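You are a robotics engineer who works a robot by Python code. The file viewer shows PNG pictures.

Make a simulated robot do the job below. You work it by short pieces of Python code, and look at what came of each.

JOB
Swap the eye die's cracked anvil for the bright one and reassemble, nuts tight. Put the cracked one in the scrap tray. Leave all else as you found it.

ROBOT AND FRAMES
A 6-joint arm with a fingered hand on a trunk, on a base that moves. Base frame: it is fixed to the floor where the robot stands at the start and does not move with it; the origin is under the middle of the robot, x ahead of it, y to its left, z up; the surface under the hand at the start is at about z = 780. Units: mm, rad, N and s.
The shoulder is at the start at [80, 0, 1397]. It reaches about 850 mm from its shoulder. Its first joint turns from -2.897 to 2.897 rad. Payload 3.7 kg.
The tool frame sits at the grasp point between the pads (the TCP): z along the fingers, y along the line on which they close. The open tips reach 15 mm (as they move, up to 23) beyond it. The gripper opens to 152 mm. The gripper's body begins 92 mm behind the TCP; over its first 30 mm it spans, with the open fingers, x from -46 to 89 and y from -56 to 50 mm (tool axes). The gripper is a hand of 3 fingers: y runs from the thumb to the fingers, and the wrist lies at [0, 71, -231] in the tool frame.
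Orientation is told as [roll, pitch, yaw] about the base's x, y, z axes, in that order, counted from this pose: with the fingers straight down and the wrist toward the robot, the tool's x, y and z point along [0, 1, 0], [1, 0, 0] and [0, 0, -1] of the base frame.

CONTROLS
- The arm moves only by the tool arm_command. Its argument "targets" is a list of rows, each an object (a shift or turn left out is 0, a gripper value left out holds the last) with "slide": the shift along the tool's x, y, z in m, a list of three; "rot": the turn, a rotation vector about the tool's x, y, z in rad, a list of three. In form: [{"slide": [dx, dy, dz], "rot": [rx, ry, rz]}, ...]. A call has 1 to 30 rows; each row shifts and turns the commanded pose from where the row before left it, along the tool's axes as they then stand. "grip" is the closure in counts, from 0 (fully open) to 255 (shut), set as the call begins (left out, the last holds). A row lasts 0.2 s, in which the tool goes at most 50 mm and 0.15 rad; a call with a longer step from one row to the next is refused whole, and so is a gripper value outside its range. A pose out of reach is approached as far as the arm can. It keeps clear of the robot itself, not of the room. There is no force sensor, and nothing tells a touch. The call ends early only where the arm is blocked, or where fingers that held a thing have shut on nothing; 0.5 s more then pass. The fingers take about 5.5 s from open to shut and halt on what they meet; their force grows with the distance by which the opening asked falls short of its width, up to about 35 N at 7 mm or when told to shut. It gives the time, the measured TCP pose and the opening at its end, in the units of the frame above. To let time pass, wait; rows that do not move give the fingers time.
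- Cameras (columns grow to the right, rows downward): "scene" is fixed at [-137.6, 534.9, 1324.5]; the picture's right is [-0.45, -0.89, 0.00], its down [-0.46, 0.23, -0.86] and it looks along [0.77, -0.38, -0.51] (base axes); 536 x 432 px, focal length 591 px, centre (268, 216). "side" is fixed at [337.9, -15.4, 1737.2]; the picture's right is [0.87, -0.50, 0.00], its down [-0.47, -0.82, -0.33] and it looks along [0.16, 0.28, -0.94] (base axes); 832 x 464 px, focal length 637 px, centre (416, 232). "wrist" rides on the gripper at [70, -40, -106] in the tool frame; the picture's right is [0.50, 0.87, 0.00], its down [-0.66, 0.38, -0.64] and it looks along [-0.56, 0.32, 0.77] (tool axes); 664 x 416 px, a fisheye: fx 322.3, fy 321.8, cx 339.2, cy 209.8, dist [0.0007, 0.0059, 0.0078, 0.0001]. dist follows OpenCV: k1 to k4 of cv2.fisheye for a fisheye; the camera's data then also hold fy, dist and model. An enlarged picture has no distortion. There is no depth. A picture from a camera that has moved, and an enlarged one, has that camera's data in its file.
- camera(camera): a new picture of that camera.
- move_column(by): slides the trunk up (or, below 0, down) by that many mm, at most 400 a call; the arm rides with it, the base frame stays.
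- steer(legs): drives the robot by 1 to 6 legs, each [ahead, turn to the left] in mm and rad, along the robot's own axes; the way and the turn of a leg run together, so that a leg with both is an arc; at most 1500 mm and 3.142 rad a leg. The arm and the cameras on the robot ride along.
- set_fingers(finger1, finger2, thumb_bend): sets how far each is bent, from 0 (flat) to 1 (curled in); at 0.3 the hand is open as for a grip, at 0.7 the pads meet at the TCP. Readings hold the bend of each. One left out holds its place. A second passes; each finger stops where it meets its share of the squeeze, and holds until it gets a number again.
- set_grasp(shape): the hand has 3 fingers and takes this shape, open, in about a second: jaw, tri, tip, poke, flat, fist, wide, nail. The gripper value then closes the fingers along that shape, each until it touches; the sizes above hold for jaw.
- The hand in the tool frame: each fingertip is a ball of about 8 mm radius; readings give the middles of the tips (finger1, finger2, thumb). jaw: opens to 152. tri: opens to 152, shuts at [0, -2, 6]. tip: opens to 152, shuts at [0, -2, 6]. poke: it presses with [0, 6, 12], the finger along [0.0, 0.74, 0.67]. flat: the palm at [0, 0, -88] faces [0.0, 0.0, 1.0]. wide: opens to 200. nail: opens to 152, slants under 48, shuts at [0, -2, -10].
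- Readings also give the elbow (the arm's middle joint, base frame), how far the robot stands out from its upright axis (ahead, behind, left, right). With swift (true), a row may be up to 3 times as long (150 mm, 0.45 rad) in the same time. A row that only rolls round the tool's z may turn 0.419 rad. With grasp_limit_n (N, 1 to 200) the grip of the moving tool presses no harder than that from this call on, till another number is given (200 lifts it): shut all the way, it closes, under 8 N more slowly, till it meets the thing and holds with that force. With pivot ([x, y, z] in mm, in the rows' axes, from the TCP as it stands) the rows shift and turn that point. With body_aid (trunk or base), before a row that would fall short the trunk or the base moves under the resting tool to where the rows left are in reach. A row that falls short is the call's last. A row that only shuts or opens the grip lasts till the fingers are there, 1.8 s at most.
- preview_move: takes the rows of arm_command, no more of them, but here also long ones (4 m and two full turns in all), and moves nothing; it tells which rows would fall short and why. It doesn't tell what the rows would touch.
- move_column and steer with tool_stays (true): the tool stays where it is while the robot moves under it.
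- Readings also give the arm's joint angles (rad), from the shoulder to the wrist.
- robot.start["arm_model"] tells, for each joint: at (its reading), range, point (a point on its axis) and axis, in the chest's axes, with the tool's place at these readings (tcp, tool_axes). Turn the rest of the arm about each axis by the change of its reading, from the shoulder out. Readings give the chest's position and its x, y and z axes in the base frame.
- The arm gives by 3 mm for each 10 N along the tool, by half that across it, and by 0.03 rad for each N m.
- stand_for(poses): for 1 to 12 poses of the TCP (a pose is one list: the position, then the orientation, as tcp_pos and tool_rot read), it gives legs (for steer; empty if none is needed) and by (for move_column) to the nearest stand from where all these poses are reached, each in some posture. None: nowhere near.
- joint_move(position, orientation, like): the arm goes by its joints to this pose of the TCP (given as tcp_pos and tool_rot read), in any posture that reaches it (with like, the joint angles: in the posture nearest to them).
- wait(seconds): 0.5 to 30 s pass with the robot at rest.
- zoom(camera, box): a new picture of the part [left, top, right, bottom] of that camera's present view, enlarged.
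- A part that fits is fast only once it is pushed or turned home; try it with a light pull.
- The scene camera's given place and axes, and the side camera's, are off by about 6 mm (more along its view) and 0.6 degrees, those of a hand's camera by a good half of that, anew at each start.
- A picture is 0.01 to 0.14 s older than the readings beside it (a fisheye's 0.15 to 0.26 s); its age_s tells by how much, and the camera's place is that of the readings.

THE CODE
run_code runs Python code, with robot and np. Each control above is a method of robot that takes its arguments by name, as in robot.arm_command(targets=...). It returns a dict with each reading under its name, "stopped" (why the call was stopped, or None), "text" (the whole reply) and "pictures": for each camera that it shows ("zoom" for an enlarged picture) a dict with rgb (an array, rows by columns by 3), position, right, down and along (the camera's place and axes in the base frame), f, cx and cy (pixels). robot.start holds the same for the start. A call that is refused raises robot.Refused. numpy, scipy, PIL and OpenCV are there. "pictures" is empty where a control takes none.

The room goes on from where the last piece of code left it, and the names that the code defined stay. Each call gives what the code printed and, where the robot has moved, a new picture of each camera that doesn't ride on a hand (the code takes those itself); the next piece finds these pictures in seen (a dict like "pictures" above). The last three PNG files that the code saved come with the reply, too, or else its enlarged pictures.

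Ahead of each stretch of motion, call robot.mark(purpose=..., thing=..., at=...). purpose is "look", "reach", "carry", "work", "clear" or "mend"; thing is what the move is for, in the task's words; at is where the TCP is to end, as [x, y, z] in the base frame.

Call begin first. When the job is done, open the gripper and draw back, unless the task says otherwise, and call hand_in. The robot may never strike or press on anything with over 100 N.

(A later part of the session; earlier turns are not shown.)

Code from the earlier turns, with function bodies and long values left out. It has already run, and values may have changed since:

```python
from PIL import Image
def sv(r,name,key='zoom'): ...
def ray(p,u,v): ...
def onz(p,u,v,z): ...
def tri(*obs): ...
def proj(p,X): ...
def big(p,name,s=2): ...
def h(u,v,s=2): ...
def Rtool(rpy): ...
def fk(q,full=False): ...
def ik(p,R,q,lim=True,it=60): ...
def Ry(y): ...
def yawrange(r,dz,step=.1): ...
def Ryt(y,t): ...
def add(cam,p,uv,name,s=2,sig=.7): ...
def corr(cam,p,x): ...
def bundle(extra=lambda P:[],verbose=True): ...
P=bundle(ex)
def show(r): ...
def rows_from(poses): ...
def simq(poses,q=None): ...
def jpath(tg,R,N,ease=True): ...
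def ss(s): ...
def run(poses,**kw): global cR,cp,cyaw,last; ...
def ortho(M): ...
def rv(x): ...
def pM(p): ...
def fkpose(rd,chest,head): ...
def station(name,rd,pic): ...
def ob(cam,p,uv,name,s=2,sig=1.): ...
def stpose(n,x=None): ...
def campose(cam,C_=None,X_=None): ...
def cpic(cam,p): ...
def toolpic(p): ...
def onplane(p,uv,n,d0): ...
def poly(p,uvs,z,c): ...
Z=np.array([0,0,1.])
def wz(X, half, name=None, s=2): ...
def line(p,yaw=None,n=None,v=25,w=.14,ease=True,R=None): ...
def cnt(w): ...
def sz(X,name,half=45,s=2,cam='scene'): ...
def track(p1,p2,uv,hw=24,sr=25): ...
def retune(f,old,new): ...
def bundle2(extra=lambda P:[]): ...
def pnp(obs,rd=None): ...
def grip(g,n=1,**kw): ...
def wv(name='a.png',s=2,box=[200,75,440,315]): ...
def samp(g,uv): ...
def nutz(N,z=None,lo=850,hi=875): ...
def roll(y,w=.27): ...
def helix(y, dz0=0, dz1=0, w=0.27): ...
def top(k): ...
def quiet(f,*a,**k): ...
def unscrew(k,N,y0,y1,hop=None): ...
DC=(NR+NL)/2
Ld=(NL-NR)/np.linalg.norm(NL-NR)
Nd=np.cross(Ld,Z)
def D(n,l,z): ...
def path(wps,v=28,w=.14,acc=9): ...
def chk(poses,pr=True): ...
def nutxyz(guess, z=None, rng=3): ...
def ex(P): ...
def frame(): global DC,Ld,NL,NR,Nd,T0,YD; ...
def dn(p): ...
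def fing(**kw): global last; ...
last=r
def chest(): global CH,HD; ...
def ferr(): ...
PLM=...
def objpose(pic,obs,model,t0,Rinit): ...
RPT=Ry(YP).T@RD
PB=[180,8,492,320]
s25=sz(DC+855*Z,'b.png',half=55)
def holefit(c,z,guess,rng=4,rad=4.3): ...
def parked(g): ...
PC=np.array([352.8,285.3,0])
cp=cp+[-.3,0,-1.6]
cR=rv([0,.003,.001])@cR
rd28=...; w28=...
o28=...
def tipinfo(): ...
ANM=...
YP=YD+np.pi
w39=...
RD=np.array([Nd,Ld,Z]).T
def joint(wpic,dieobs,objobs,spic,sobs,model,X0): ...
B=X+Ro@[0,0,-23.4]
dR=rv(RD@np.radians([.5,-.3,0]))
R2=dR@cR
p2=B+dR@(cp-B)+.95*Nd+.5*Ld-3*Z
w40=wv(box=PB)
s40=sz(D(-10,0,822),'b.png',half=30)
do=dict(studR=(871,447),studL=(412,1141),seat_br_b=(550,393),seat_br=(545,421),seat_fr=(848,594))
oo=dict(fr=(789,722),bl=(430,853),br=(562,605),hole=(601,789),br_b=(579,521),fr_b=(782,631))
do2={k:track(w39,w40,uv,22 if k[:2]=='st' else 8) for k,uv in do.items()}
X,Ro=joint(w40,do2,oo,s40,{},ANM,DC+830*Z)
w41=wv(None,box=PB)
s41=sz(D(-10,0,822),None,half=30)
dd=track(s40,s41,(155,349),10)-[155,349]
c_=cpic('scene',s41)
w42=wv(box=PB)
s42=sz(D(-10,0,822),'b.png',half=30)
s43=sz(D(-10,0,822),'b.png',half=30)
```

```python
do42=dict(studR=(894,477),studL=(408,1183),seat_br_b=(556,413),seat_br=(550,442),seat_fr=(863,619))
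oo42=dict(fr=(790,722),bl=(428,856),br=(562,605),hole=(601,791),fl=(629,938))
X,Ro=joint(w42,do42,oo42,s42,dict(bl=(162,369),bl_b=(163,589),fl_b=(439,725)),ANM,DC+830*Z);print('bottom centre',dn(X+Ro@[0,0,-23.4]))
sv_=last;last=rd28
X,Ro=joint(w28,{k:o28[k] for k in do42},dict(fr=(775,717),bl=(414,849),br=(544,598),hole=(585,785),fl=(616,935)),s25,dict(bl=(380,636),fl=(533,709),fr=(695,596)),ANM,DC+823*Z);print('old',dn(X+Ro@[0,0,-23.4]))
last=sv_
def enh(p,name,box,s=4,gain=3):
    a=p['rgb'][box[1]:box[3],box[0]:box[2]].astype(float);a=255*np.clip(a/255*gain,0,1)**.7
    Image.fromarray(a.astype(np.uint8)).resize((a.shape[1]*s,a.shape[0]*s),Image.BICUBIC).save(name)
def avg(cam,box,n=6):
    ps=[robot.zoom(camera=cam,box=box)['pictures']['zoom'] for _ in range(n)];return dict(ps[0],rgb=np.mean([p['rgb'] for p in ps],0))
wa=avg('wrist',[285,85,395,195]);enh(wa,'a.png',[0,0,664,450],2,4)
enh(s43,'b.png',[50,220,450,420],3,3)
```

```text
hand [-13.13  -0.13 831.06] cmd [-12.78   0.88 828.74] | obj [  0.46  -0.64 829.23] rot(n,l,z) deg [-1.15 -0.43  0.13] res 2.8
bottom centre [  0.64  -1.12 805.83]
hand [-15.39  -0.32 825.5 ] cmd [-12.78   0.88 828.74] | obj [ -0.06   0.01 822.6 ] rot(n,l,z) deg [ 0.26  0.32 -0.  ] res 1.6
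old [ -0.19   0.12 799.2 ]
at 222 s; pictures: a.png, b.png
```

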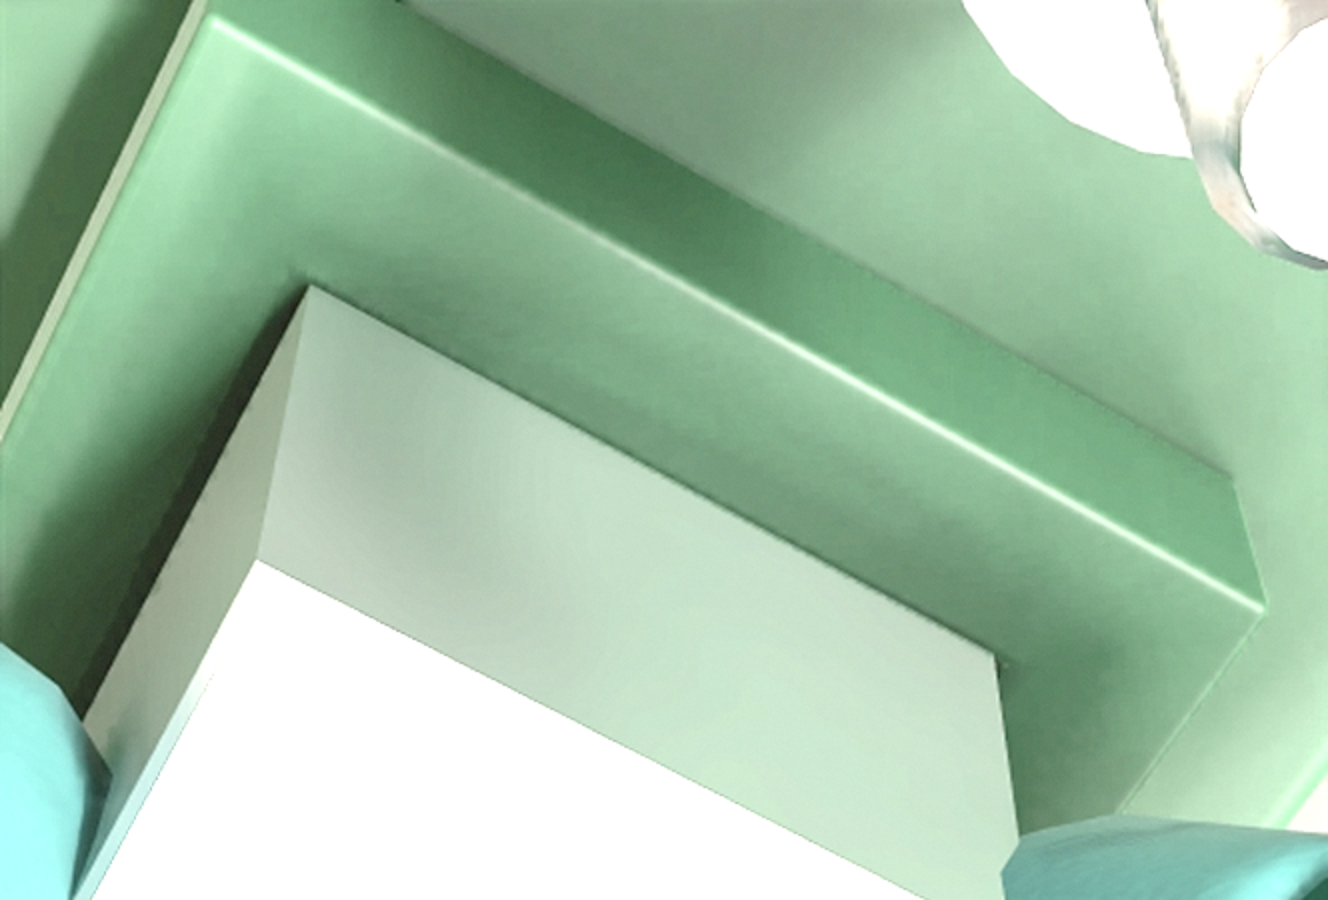

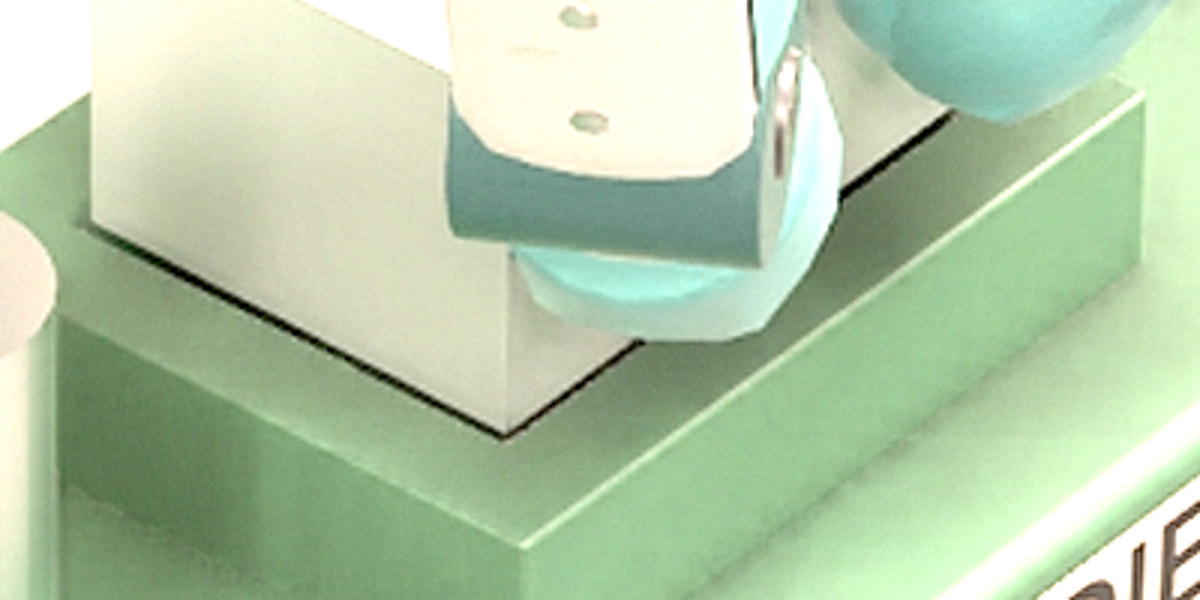

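```python
r=run(line(cp+2.6*Z,n=2));tipinfo()
def meas(wref,do,oo,sref,so,names=('a.png','b.png')):
    w=wv(names[0],box=PB);s=sz(D(-10,0,822),names[1],half=30)
    d2={k:track(wref,w,uv,22 if k[:2]=='st' else 8) for k,uv in do.items()};o2={k:track(wref,w,uv,7) for k,uv in oo.items()};s2={k:track(sref,s,uv,9) for k,uv in so.items()}
    print({k:v.round().tolist() for k,v in {**d2,**o2}.items()},s2)
    X,Ro=joint(w,d2,o2,s,s2,ANM,DC+830*Z);print('bottom centre',dn(X+Ro@[0,0,-23.4]));return w,s,X,Ro
w44,s44,X,Ro=meas(w42,do42,oo42,s42,dict(bl=(162,369)),(None,'b.png'))
wa=avg('wrist',[285,85,395,195],1);enh(wa,'a.png',[0,0,664,450],2,4)
```

```text
t 222.4   cmd [487.71 191.51 831.34] 3.547 err [-0.81  0.19  1.56] [-2. -5. -2.] w 27.9 q [-0.84, 0.035, 0.0, 1.443, -0.175, -0.794, -2.875] tr 17.0
[[13.1, 8.1, 6.9], [-13.0, 8.2, 7.4], [0.4, -33.8, 7.9]] [15.4  15.37 33.8 ] [0.66, 0.66, 0.58] [-0.67 -0.65  1.95]
{'studR': [897.0, 476.0], 'studL': [408.0, 1185.0], 'seat_br_b': [555.0, 412.0], 'seat_br': [549.0, 441.0], 'seat_fr': [862.0, 617.0], 'fr': [787.0, 719.0], 'bl': [429.0, 857.0], 'br': [563.0, 605.0], 'hole': [602.0, 791.0], 'fl': [629.0, 937.0]} {'bl': array([162.91, 370.64], dtype=float32)}
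hand [-13.27   0.05 830.81] cmd [-12.78   0.88 831.34] | obj [ -0.04   0.15 827.68] rot(n,l,z) deg [ 0.71 -2.63 -0.36] res 2.7
bottom centre [  1.03   0.43 804.31]
at 222 s; pictures: scene, side, b.png, a.png
```

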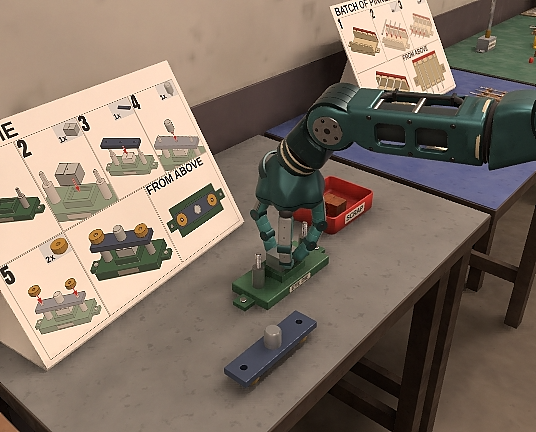

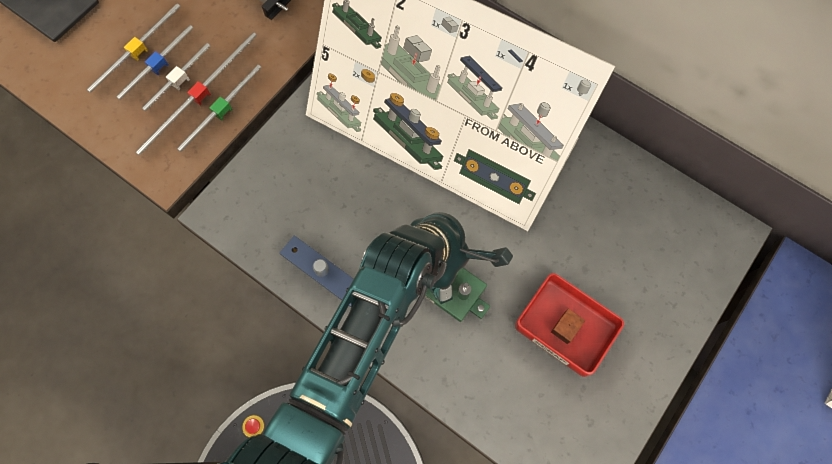

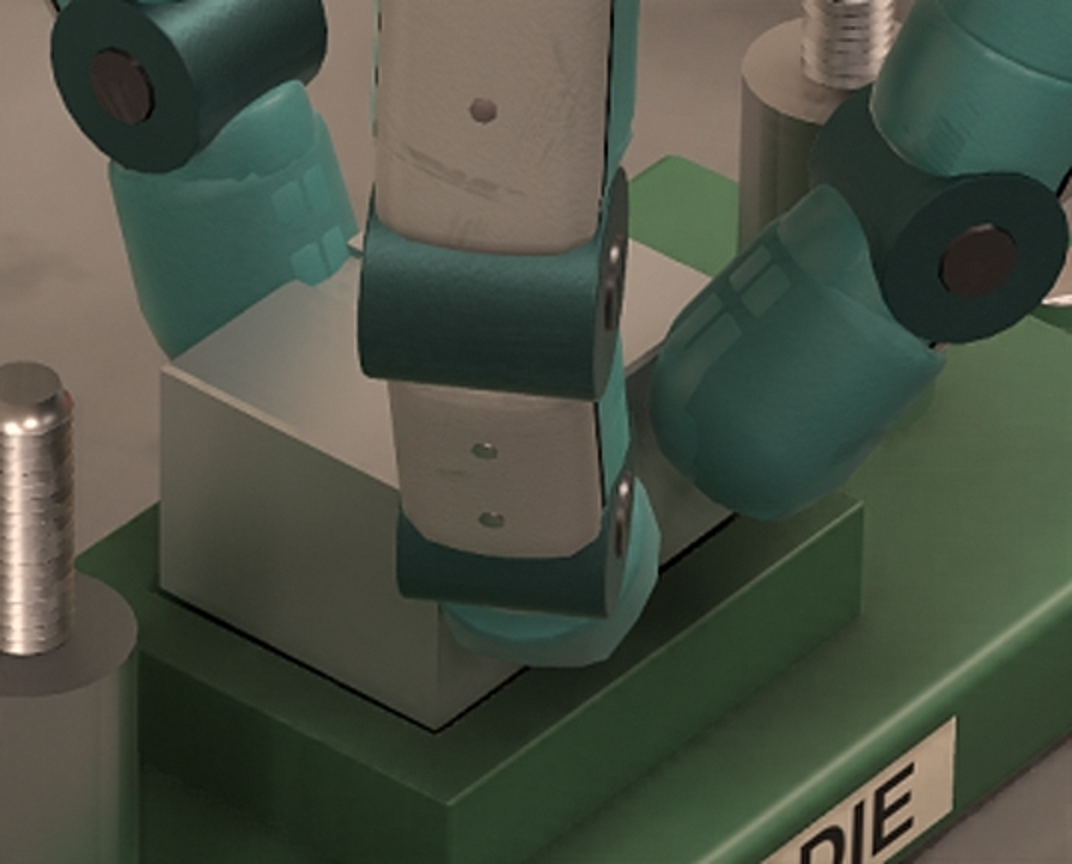

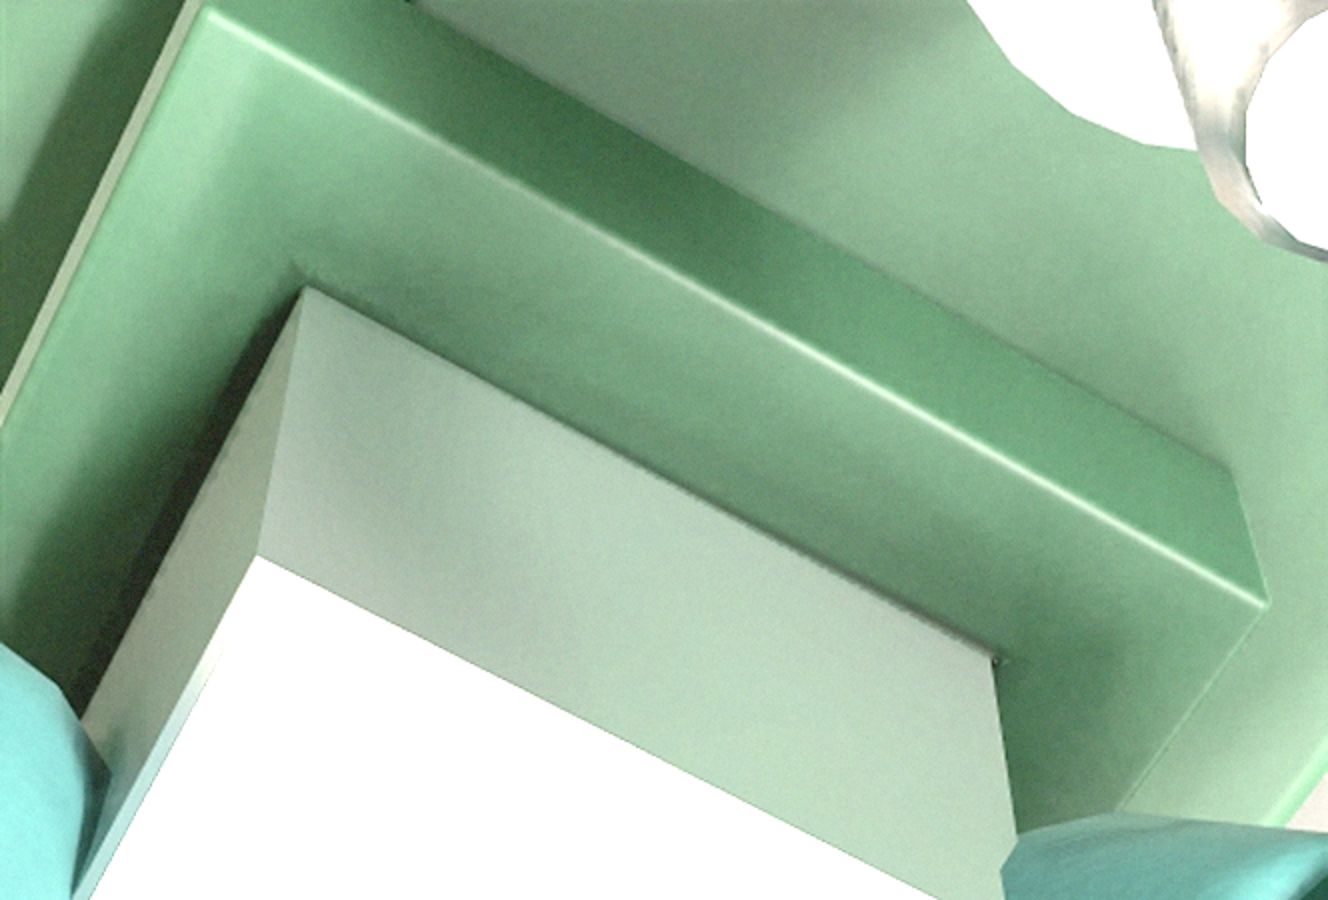

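```python
r=run([(cp+.6*Ld,cR),(cp+.8*Ld-1.5*Z,cR),(cp+.9*Ld-3.5*Z,cR)]);tipinfo()
s45=sz(D(-10,0,822),'b.png',half=30);dd=track(s44,s45,(162,369),10)-[162,369];print(dd)
if dd[1]>22:
    robot.mark(purpose='work',thing='bright anvil: press home in the seat',at=list(map(float,cp-5*Z)))
    r=run(line(cp-5.5*Z,n=3));tipinfo();s45=sz(D(-10,0,822),'b.png',half=30)
wa=avg('wrist',[285,85,395,195],1);enh(wa,'a.png',[0,0,664,450],2,4)
```

```text
t 223.3   cmd [487.35 192.33 827.84] 3.547 err [-0.15 -0.23  0.56] [-2. -5. -2.] w 27.9 q [-0.843, 0.038, 0.0, 1.422, -0.182, -0.777, -2.866] tr 17.0
[[13.1, 8.1, 6.9], [-13.0, 8.2, 7.4], [0.4, -33.8, 7.9]] [15.4  15.37 33.8 ] [0.66, 0.66, 0.58] [-0.76 -0.93  0.98]
[-5.62 40.77]
t 224.1   cmd [487.35 192.33 822.34] 3.547 err [0.35 0.57 2.86] [-1. -7. -2.] w 28.0 q [-0.841, 0.042, 0.0, 1.407, -0.183, -0.763, -2.864] tr 17.0
[[12.5, 6.8, 7.0], [-13.0, 8.2, 7.4], [0.4, -33.8, 7.9]] [14.23 15.37 33.8 ] [0.66, 0.66, 0.58] [ 0.67 -0.63  4.04]
at 224 s; pictures: scene, side, b.png, a.png
```

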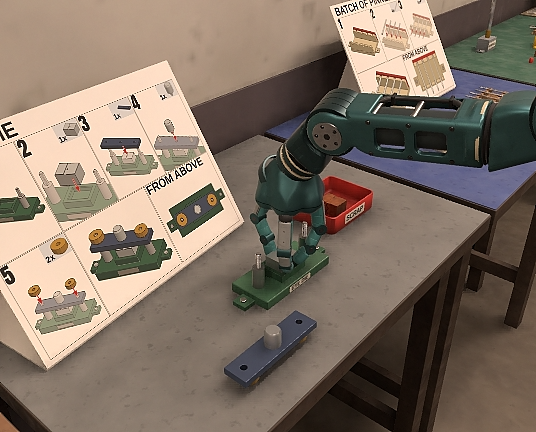

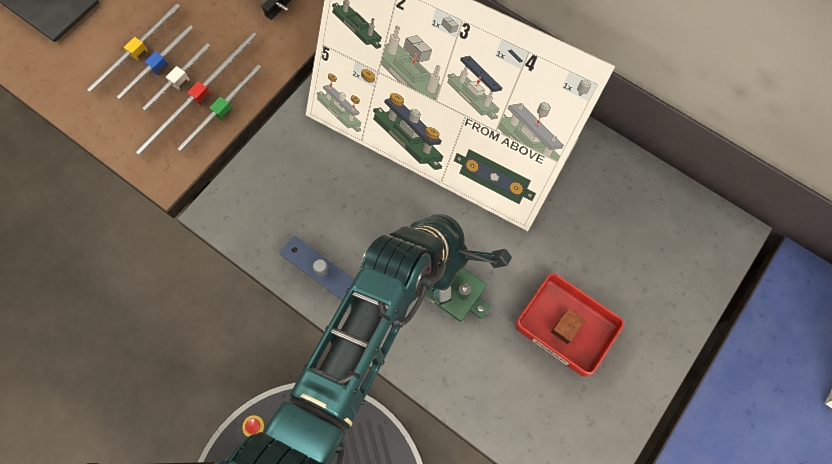

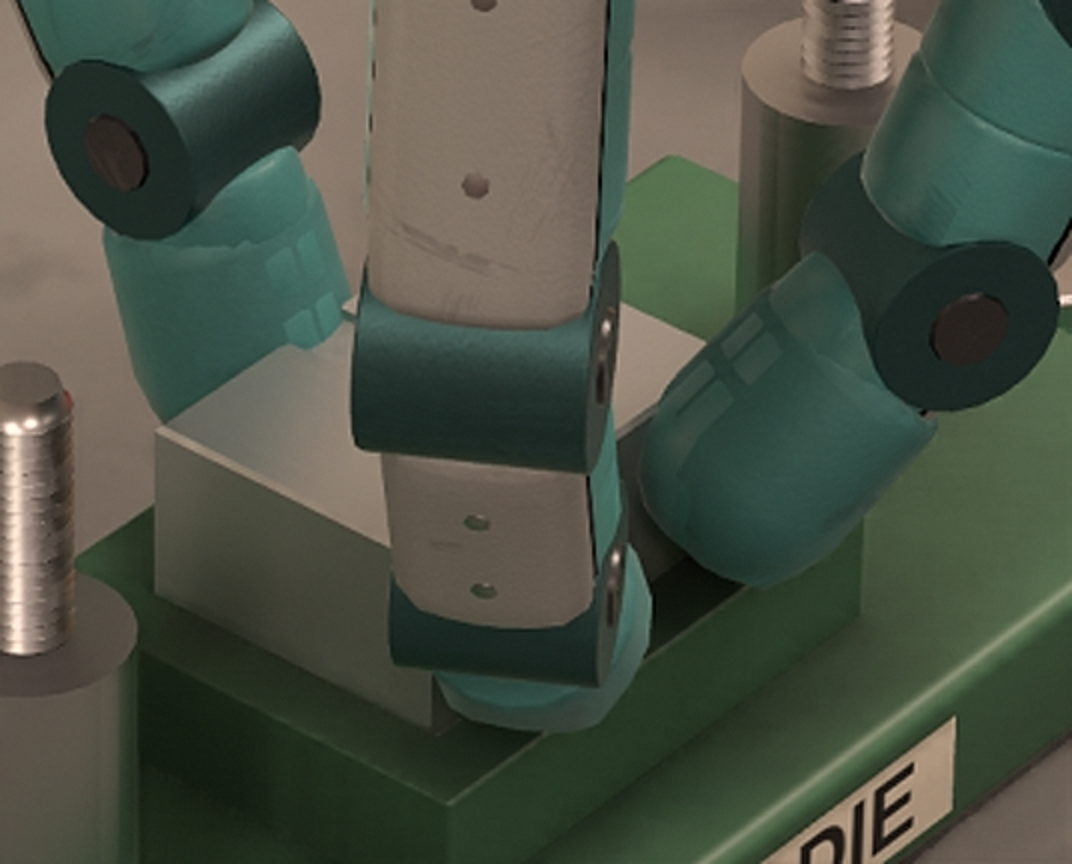

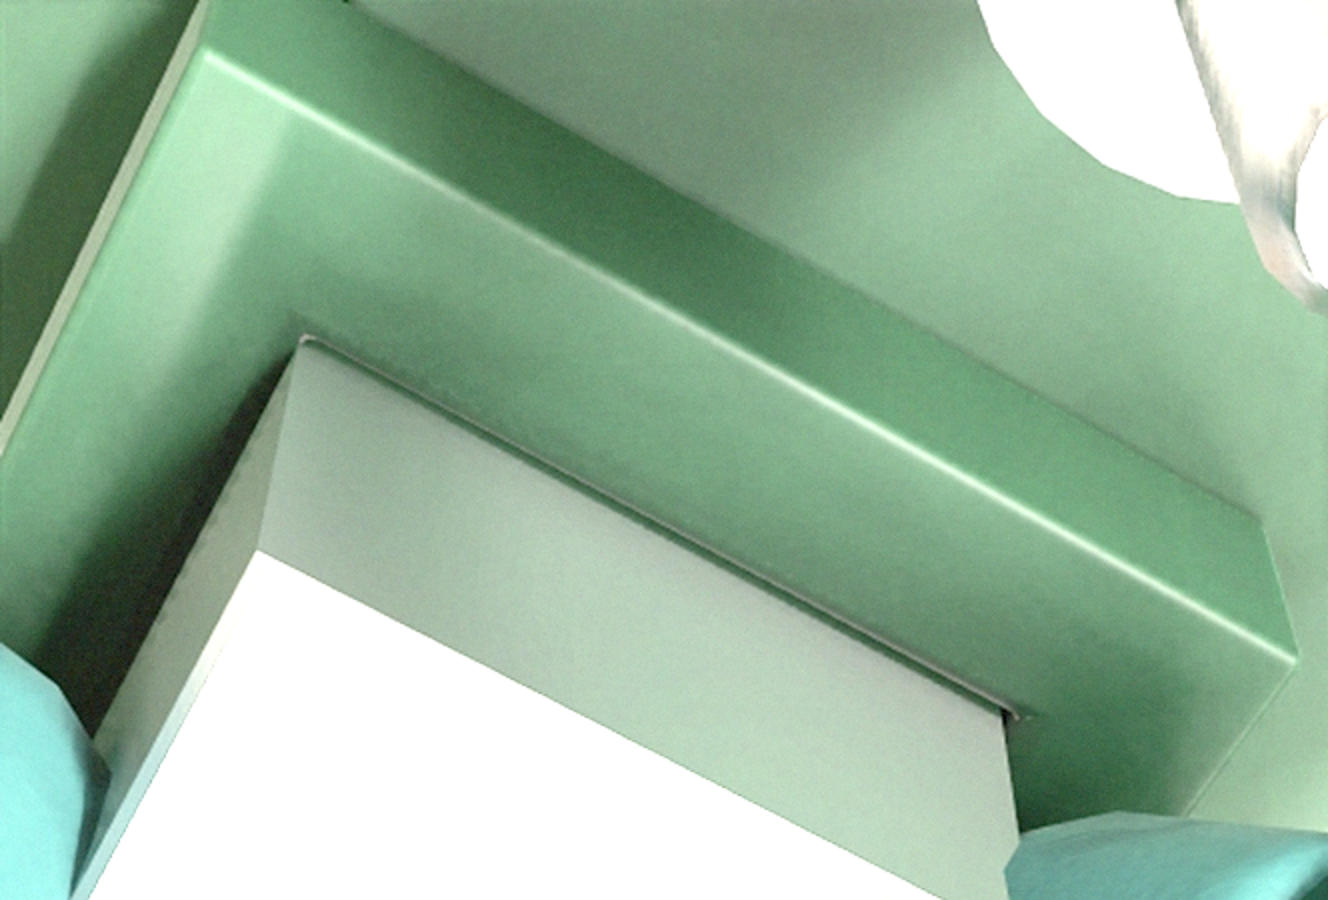

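```python
robot.mark(purpose='clear',thing='bright anvil',at=list(map(float,cp+45*Z)))
r=run([(cp+2*Z,cR)],grasp_limit_n=20)
r=fing(finger1=.585,finger2=.585,thumb_bend=.49)
w46=wv('c.png',box=PB,s=1)
sP=sz(PC+805*Z,'b.png',half=62);tP=sz(PC+805*Z,'a.png',half=70,cam='side')
```

```text
t 224.4   cmd [487.35 192.33 824.34] 3.547 err [0.35 0.57 1.06] [-1. -7. -2.] w 27.9 q [-0.841, 0.04, 0.0, 1.41, -0.182, -0.764, -2.864] tr 17.0
t 225.5  bend [0.58, 0.58, 0.49] r [30.81 30.7  48.71] z [5.5 7.3 6.7] w 54.0 ferr [ 0.32 -0.22  1.95]
at 226 s; pictures: scene, side, c.png, b.png, a.png
```

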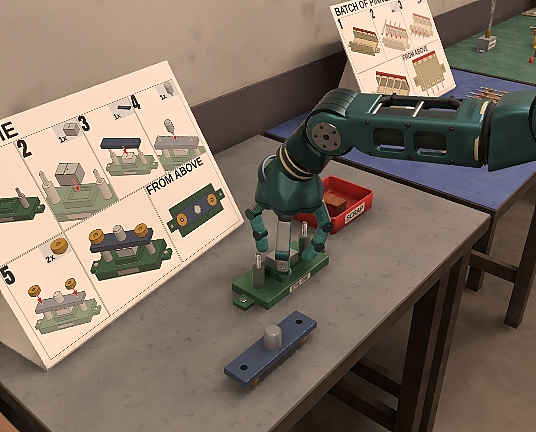

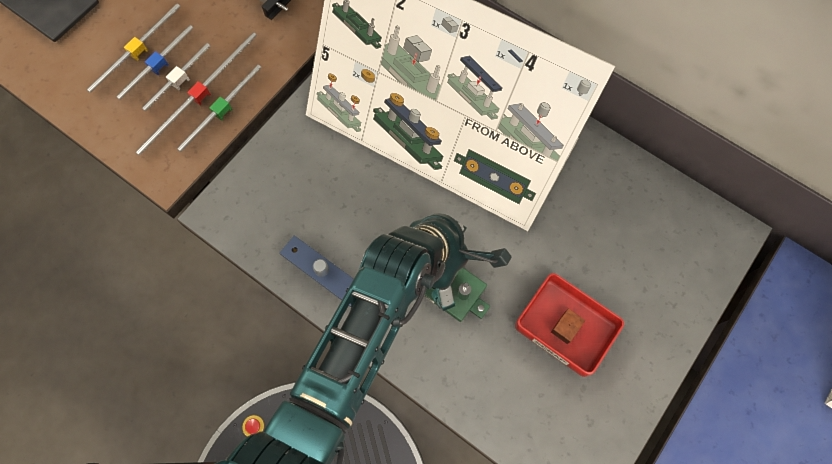

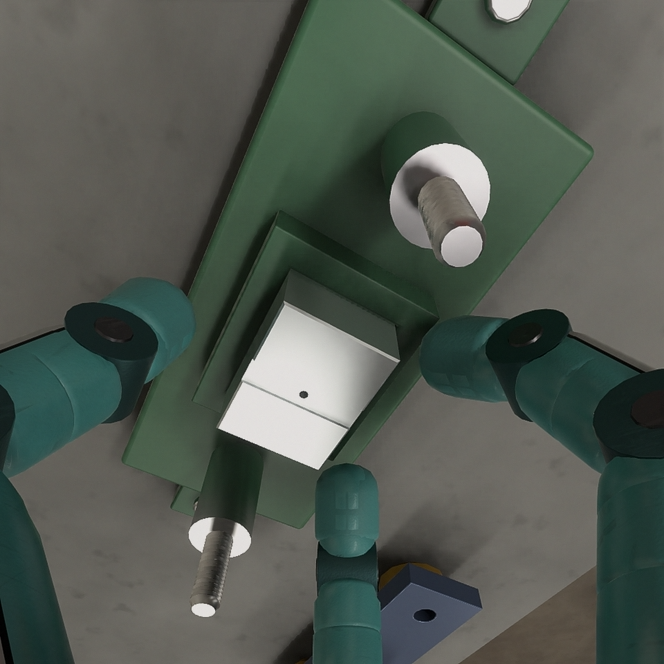

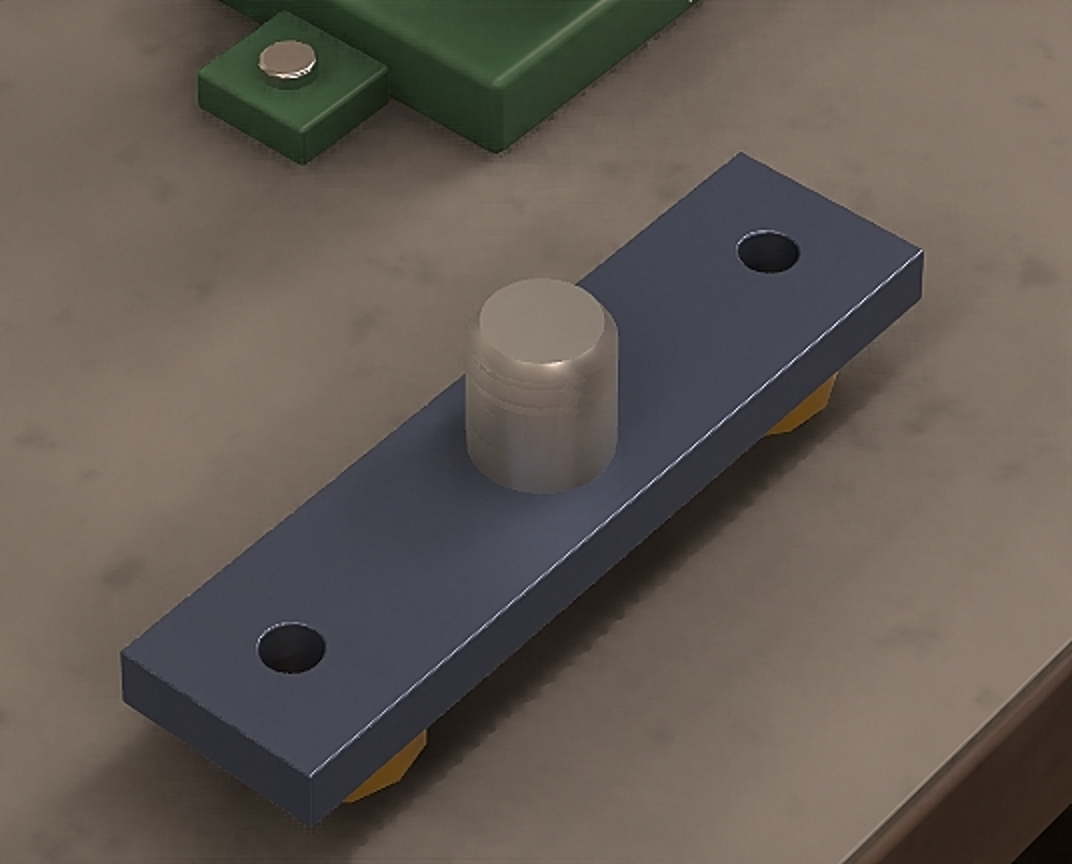

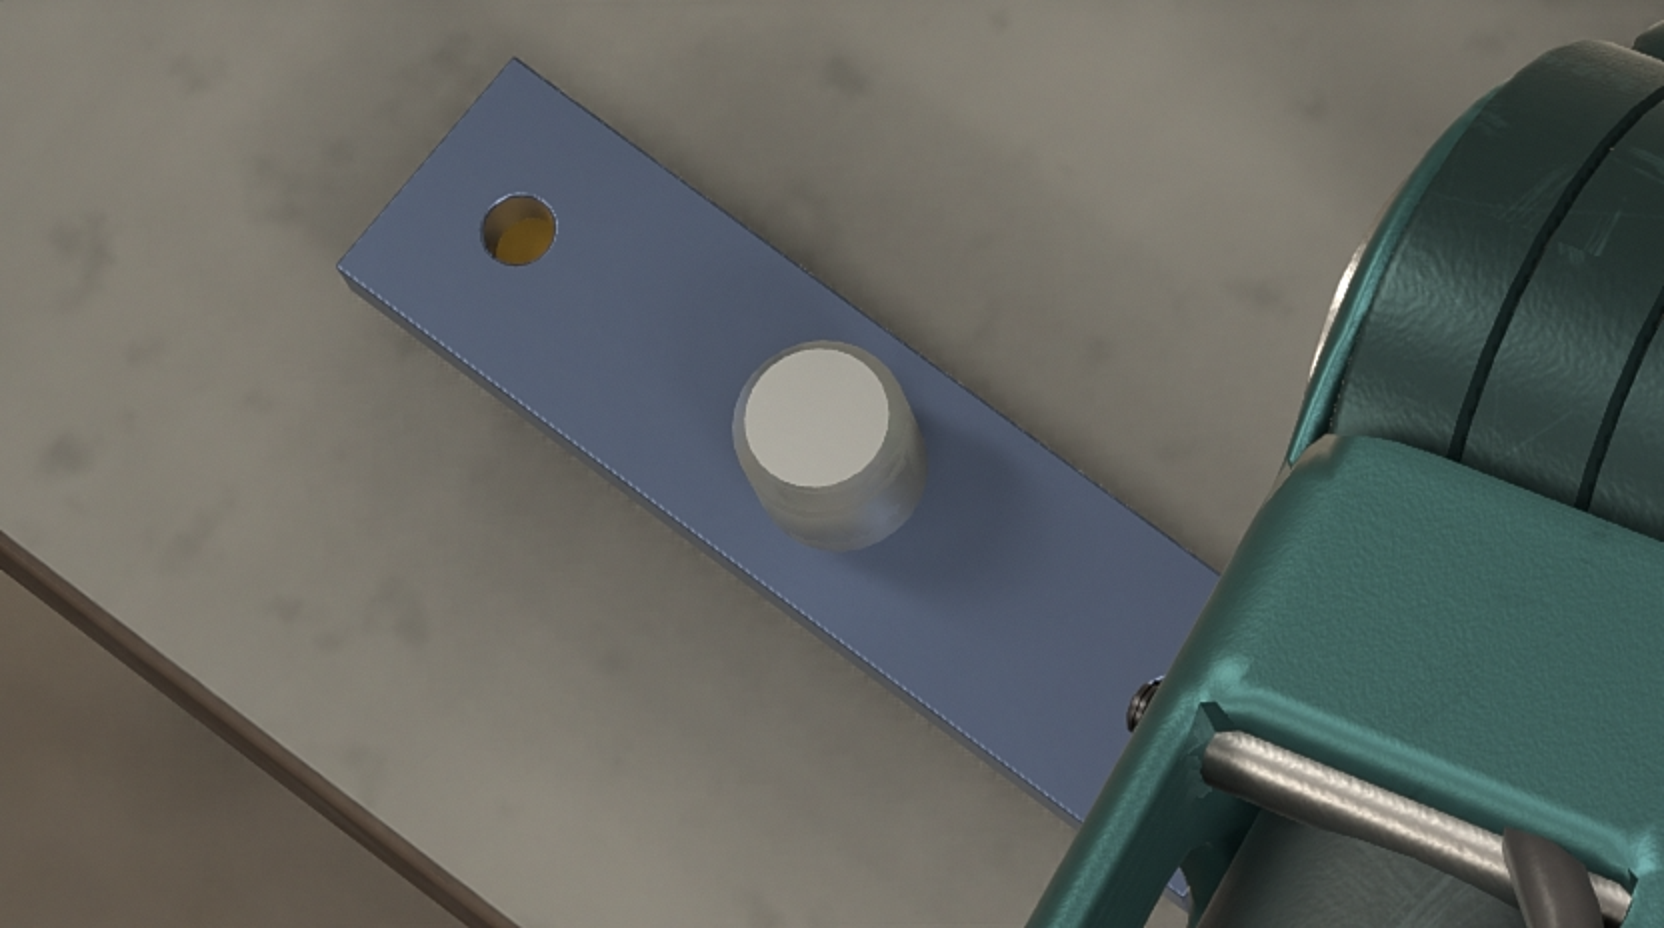

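```python
cs,ct=cpic('scene',sP),cpic('side',tP)
T=[tri((cs,*h(*a)),(ct,*h(*b))) for a,b in [((121,653),(514,57)),((311,777),(336,266)),((292,648),(519,229)),((542,320),(816,418))]];print(T)
zt=np.mean([t[0][2] for t in T[:3]]);C4=np.array([onz(cs,*h(*uv),zt) for uv in [(121,653),(311,777),(923,250),(741,152)]]);PC2=C4.mean(0);d=C4[0]+C4[1]-C4[2]-C4[3];ypl=np.arctan2(d[1],d[0])+np.pi/2;print(PC2,ypl)
G2=PC2-14*Nd+.5*Z
poses=path([(cp+24*Z,YP),(D(-35,15,868),YP),(D(-85,95,866),YP),(G2+32*Z,ypl),(G2,ypl)])
if chk(poses,False):
    robot.mark(purpose='reach',thing='blue plate with the punch',at=list(map(float,G2)))
    r=run(poses);tipinfo();w47=wv(box=PB)
    t47=robot.zoom(camera='side',box=[365,235,505,313])['pictures']['zoom'];big(t47,'b.png')
```

```text
[(array([342.07, 356.43, 803.85]), [0.0, 0.0]), (array([309.45, 342.35, 804.11]), [0.05, 0.05]), (array([332.09, 334.93, 804.18]), [0.03, 0.03]), (array([353.31, 285.45, 827.34]), [0.13, 0.13])]
[353.38 285.49 804.04] 3.5499335819532662
14 rows ok q4min 1.40 q6min -1.07 |q7| 2.88
t 228.7   cmd [340.52 279.96 804.54] 3.55 err [-0.82  0.04  0.76] [-1. -7. -5.] w 54.1 q [-1.429, -0.017, 0.0, 1.396, -0.604, -0.934, -2.107] tr 17.0
[[26.8, 15.2, 5.5], [-26.9, 14.8, 7.3], [-0.6, -48.4, 6.0]] [30.81 30.7  48.4 ] [0.58, 0.58, 0.49] [ 0.51 -0.53  1.64]
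at 229 s; pictures: scene, side, a.png, b.png
```

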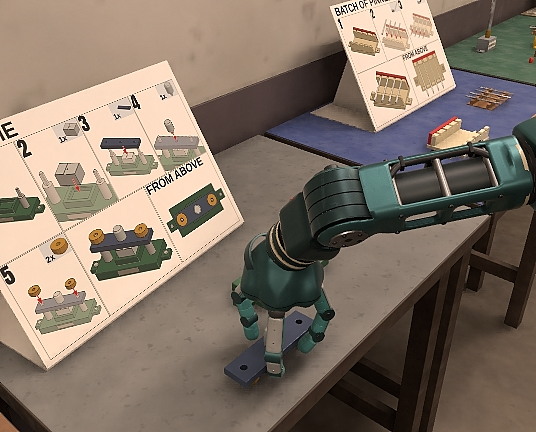

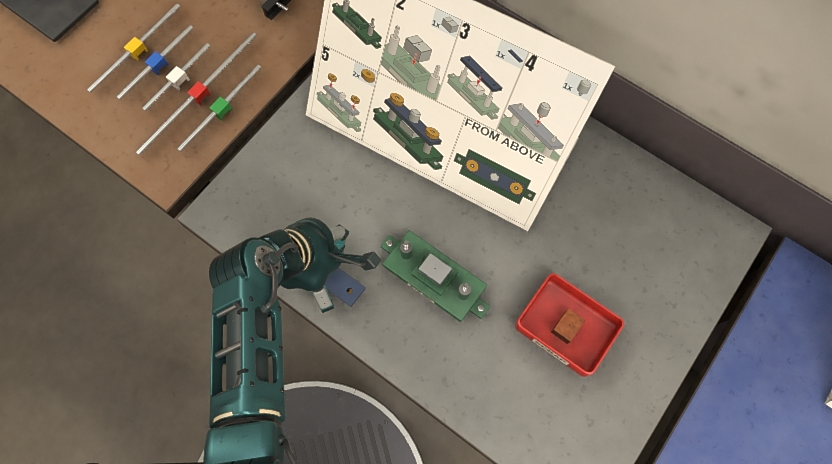

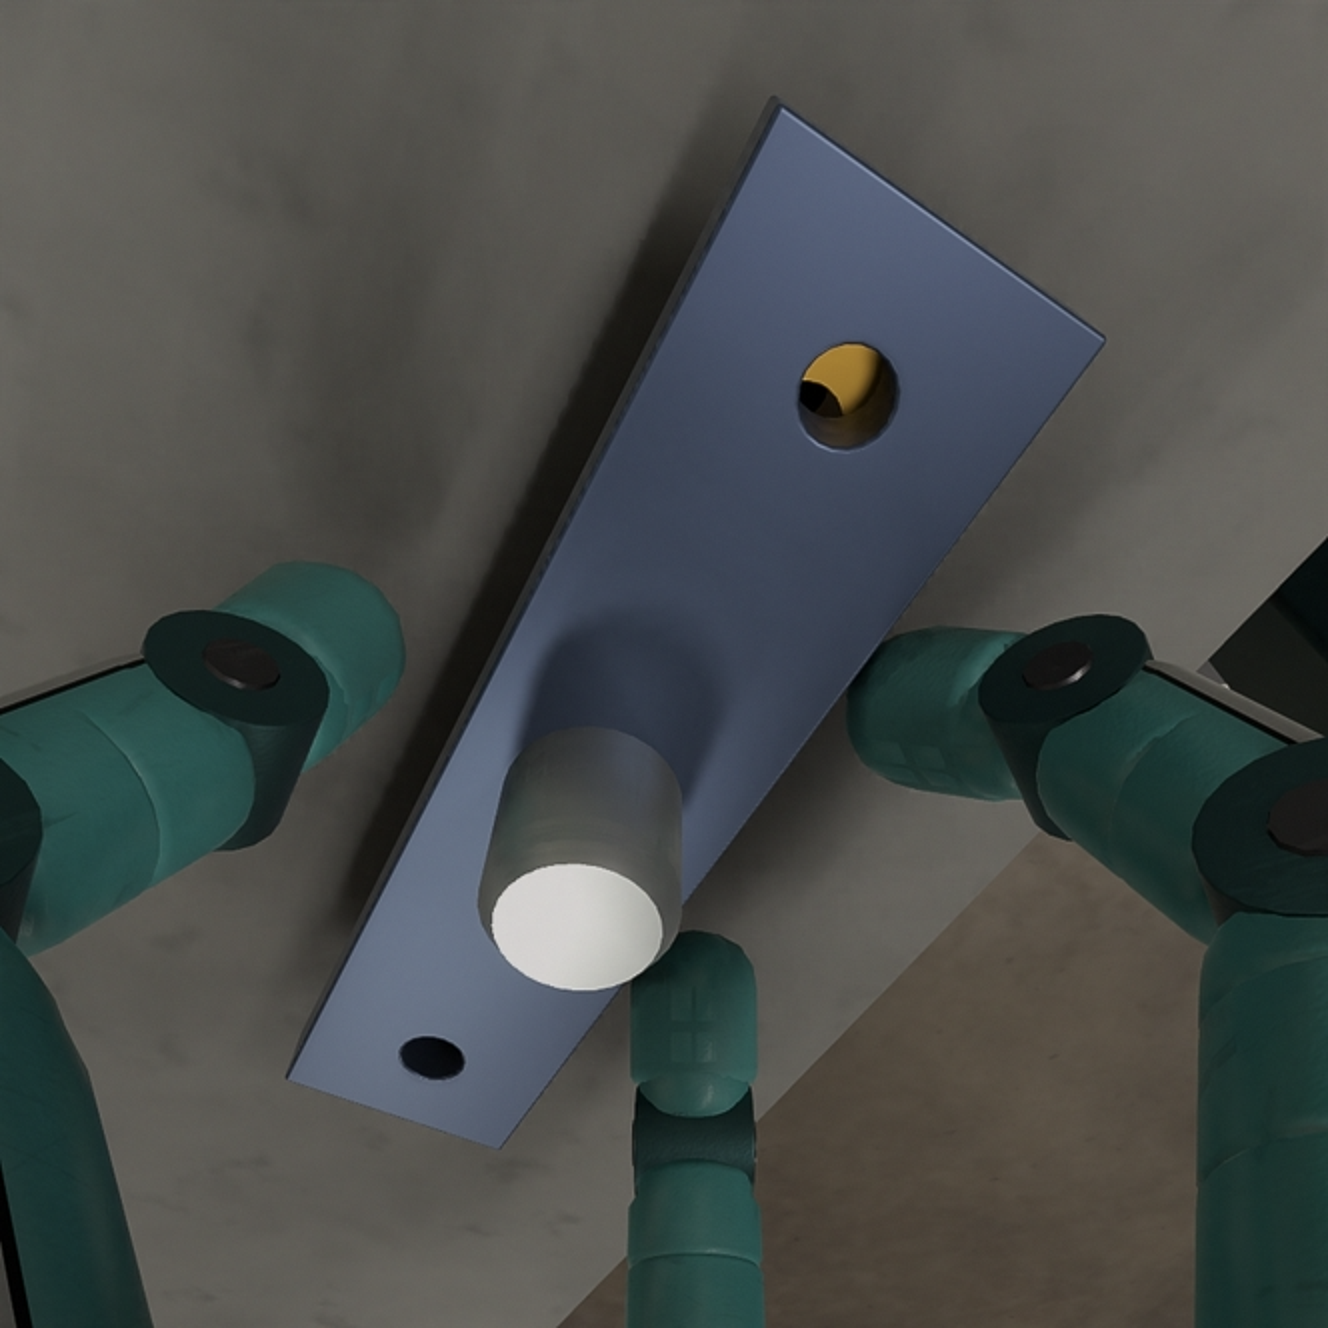

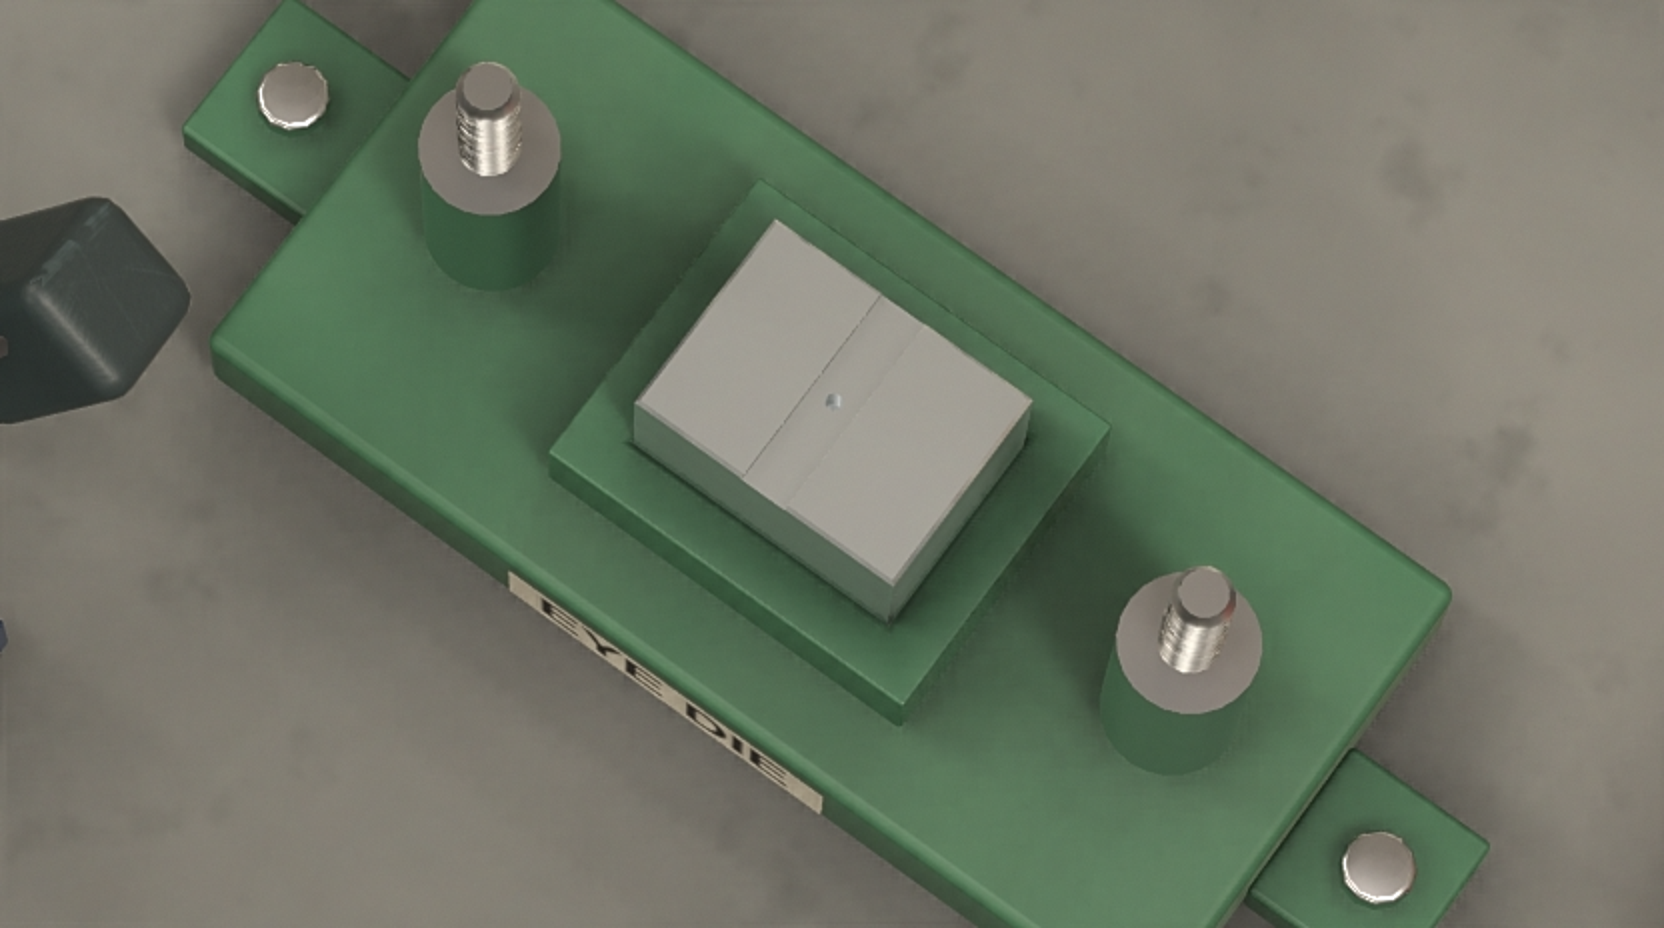

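```python
po47=dict(fr=(1106,340),fl=(499,1149),bl=(286,1078),br=(781,106),hR=(849,396),hL=(432,1058))
t,R=objpose(w47,po47,PLM,[0,-9,0],RPT)
r=run(line(cp+cR@(t-[0,-10.6,1.5]),n=2))
robot.mark(purpose='work',thing='blue plate: grip',at=list(map(float,cp)))
r=fing(finger1=.595,finger2=.595,thumb_bend=.61);tipinfo()
w48=wv(box=PB);s48=sz(PC+805*Z,'b.png',half=62,s=1)
```

```text
in tool [ -0.49 -14.08   0.53] rot deg [-0.42  0.05 -0.36] res 0.4
t 229.4   cmd [343.52 281.79 805.52] 3.55 err [-0.72 -0.09  1.18] [-1. -7. -5.] w 53.9 q [-1.422, -0.009, 0.0, 1.389, -0.6, -0.932, -2.115] tr 17.0
t 230.4  bend [0.59, 0.59, 0.59] r [30.51 30.41 31.9 ] z [5.3 6.2 8.2] w 38.7 ferr [ 1.11 -0.43  1.35]
[[26.4, 15.3, 5.3], [-26.4, 15.1, 6.2], [0.5, -31.9, 8.2]] [30.51 30.41 31.9 ] [0.59, 0.59, 0.59] [ 1.11 -0.43  1.35]
at 231 s; pictures: scene, side, a.png, b.png
```

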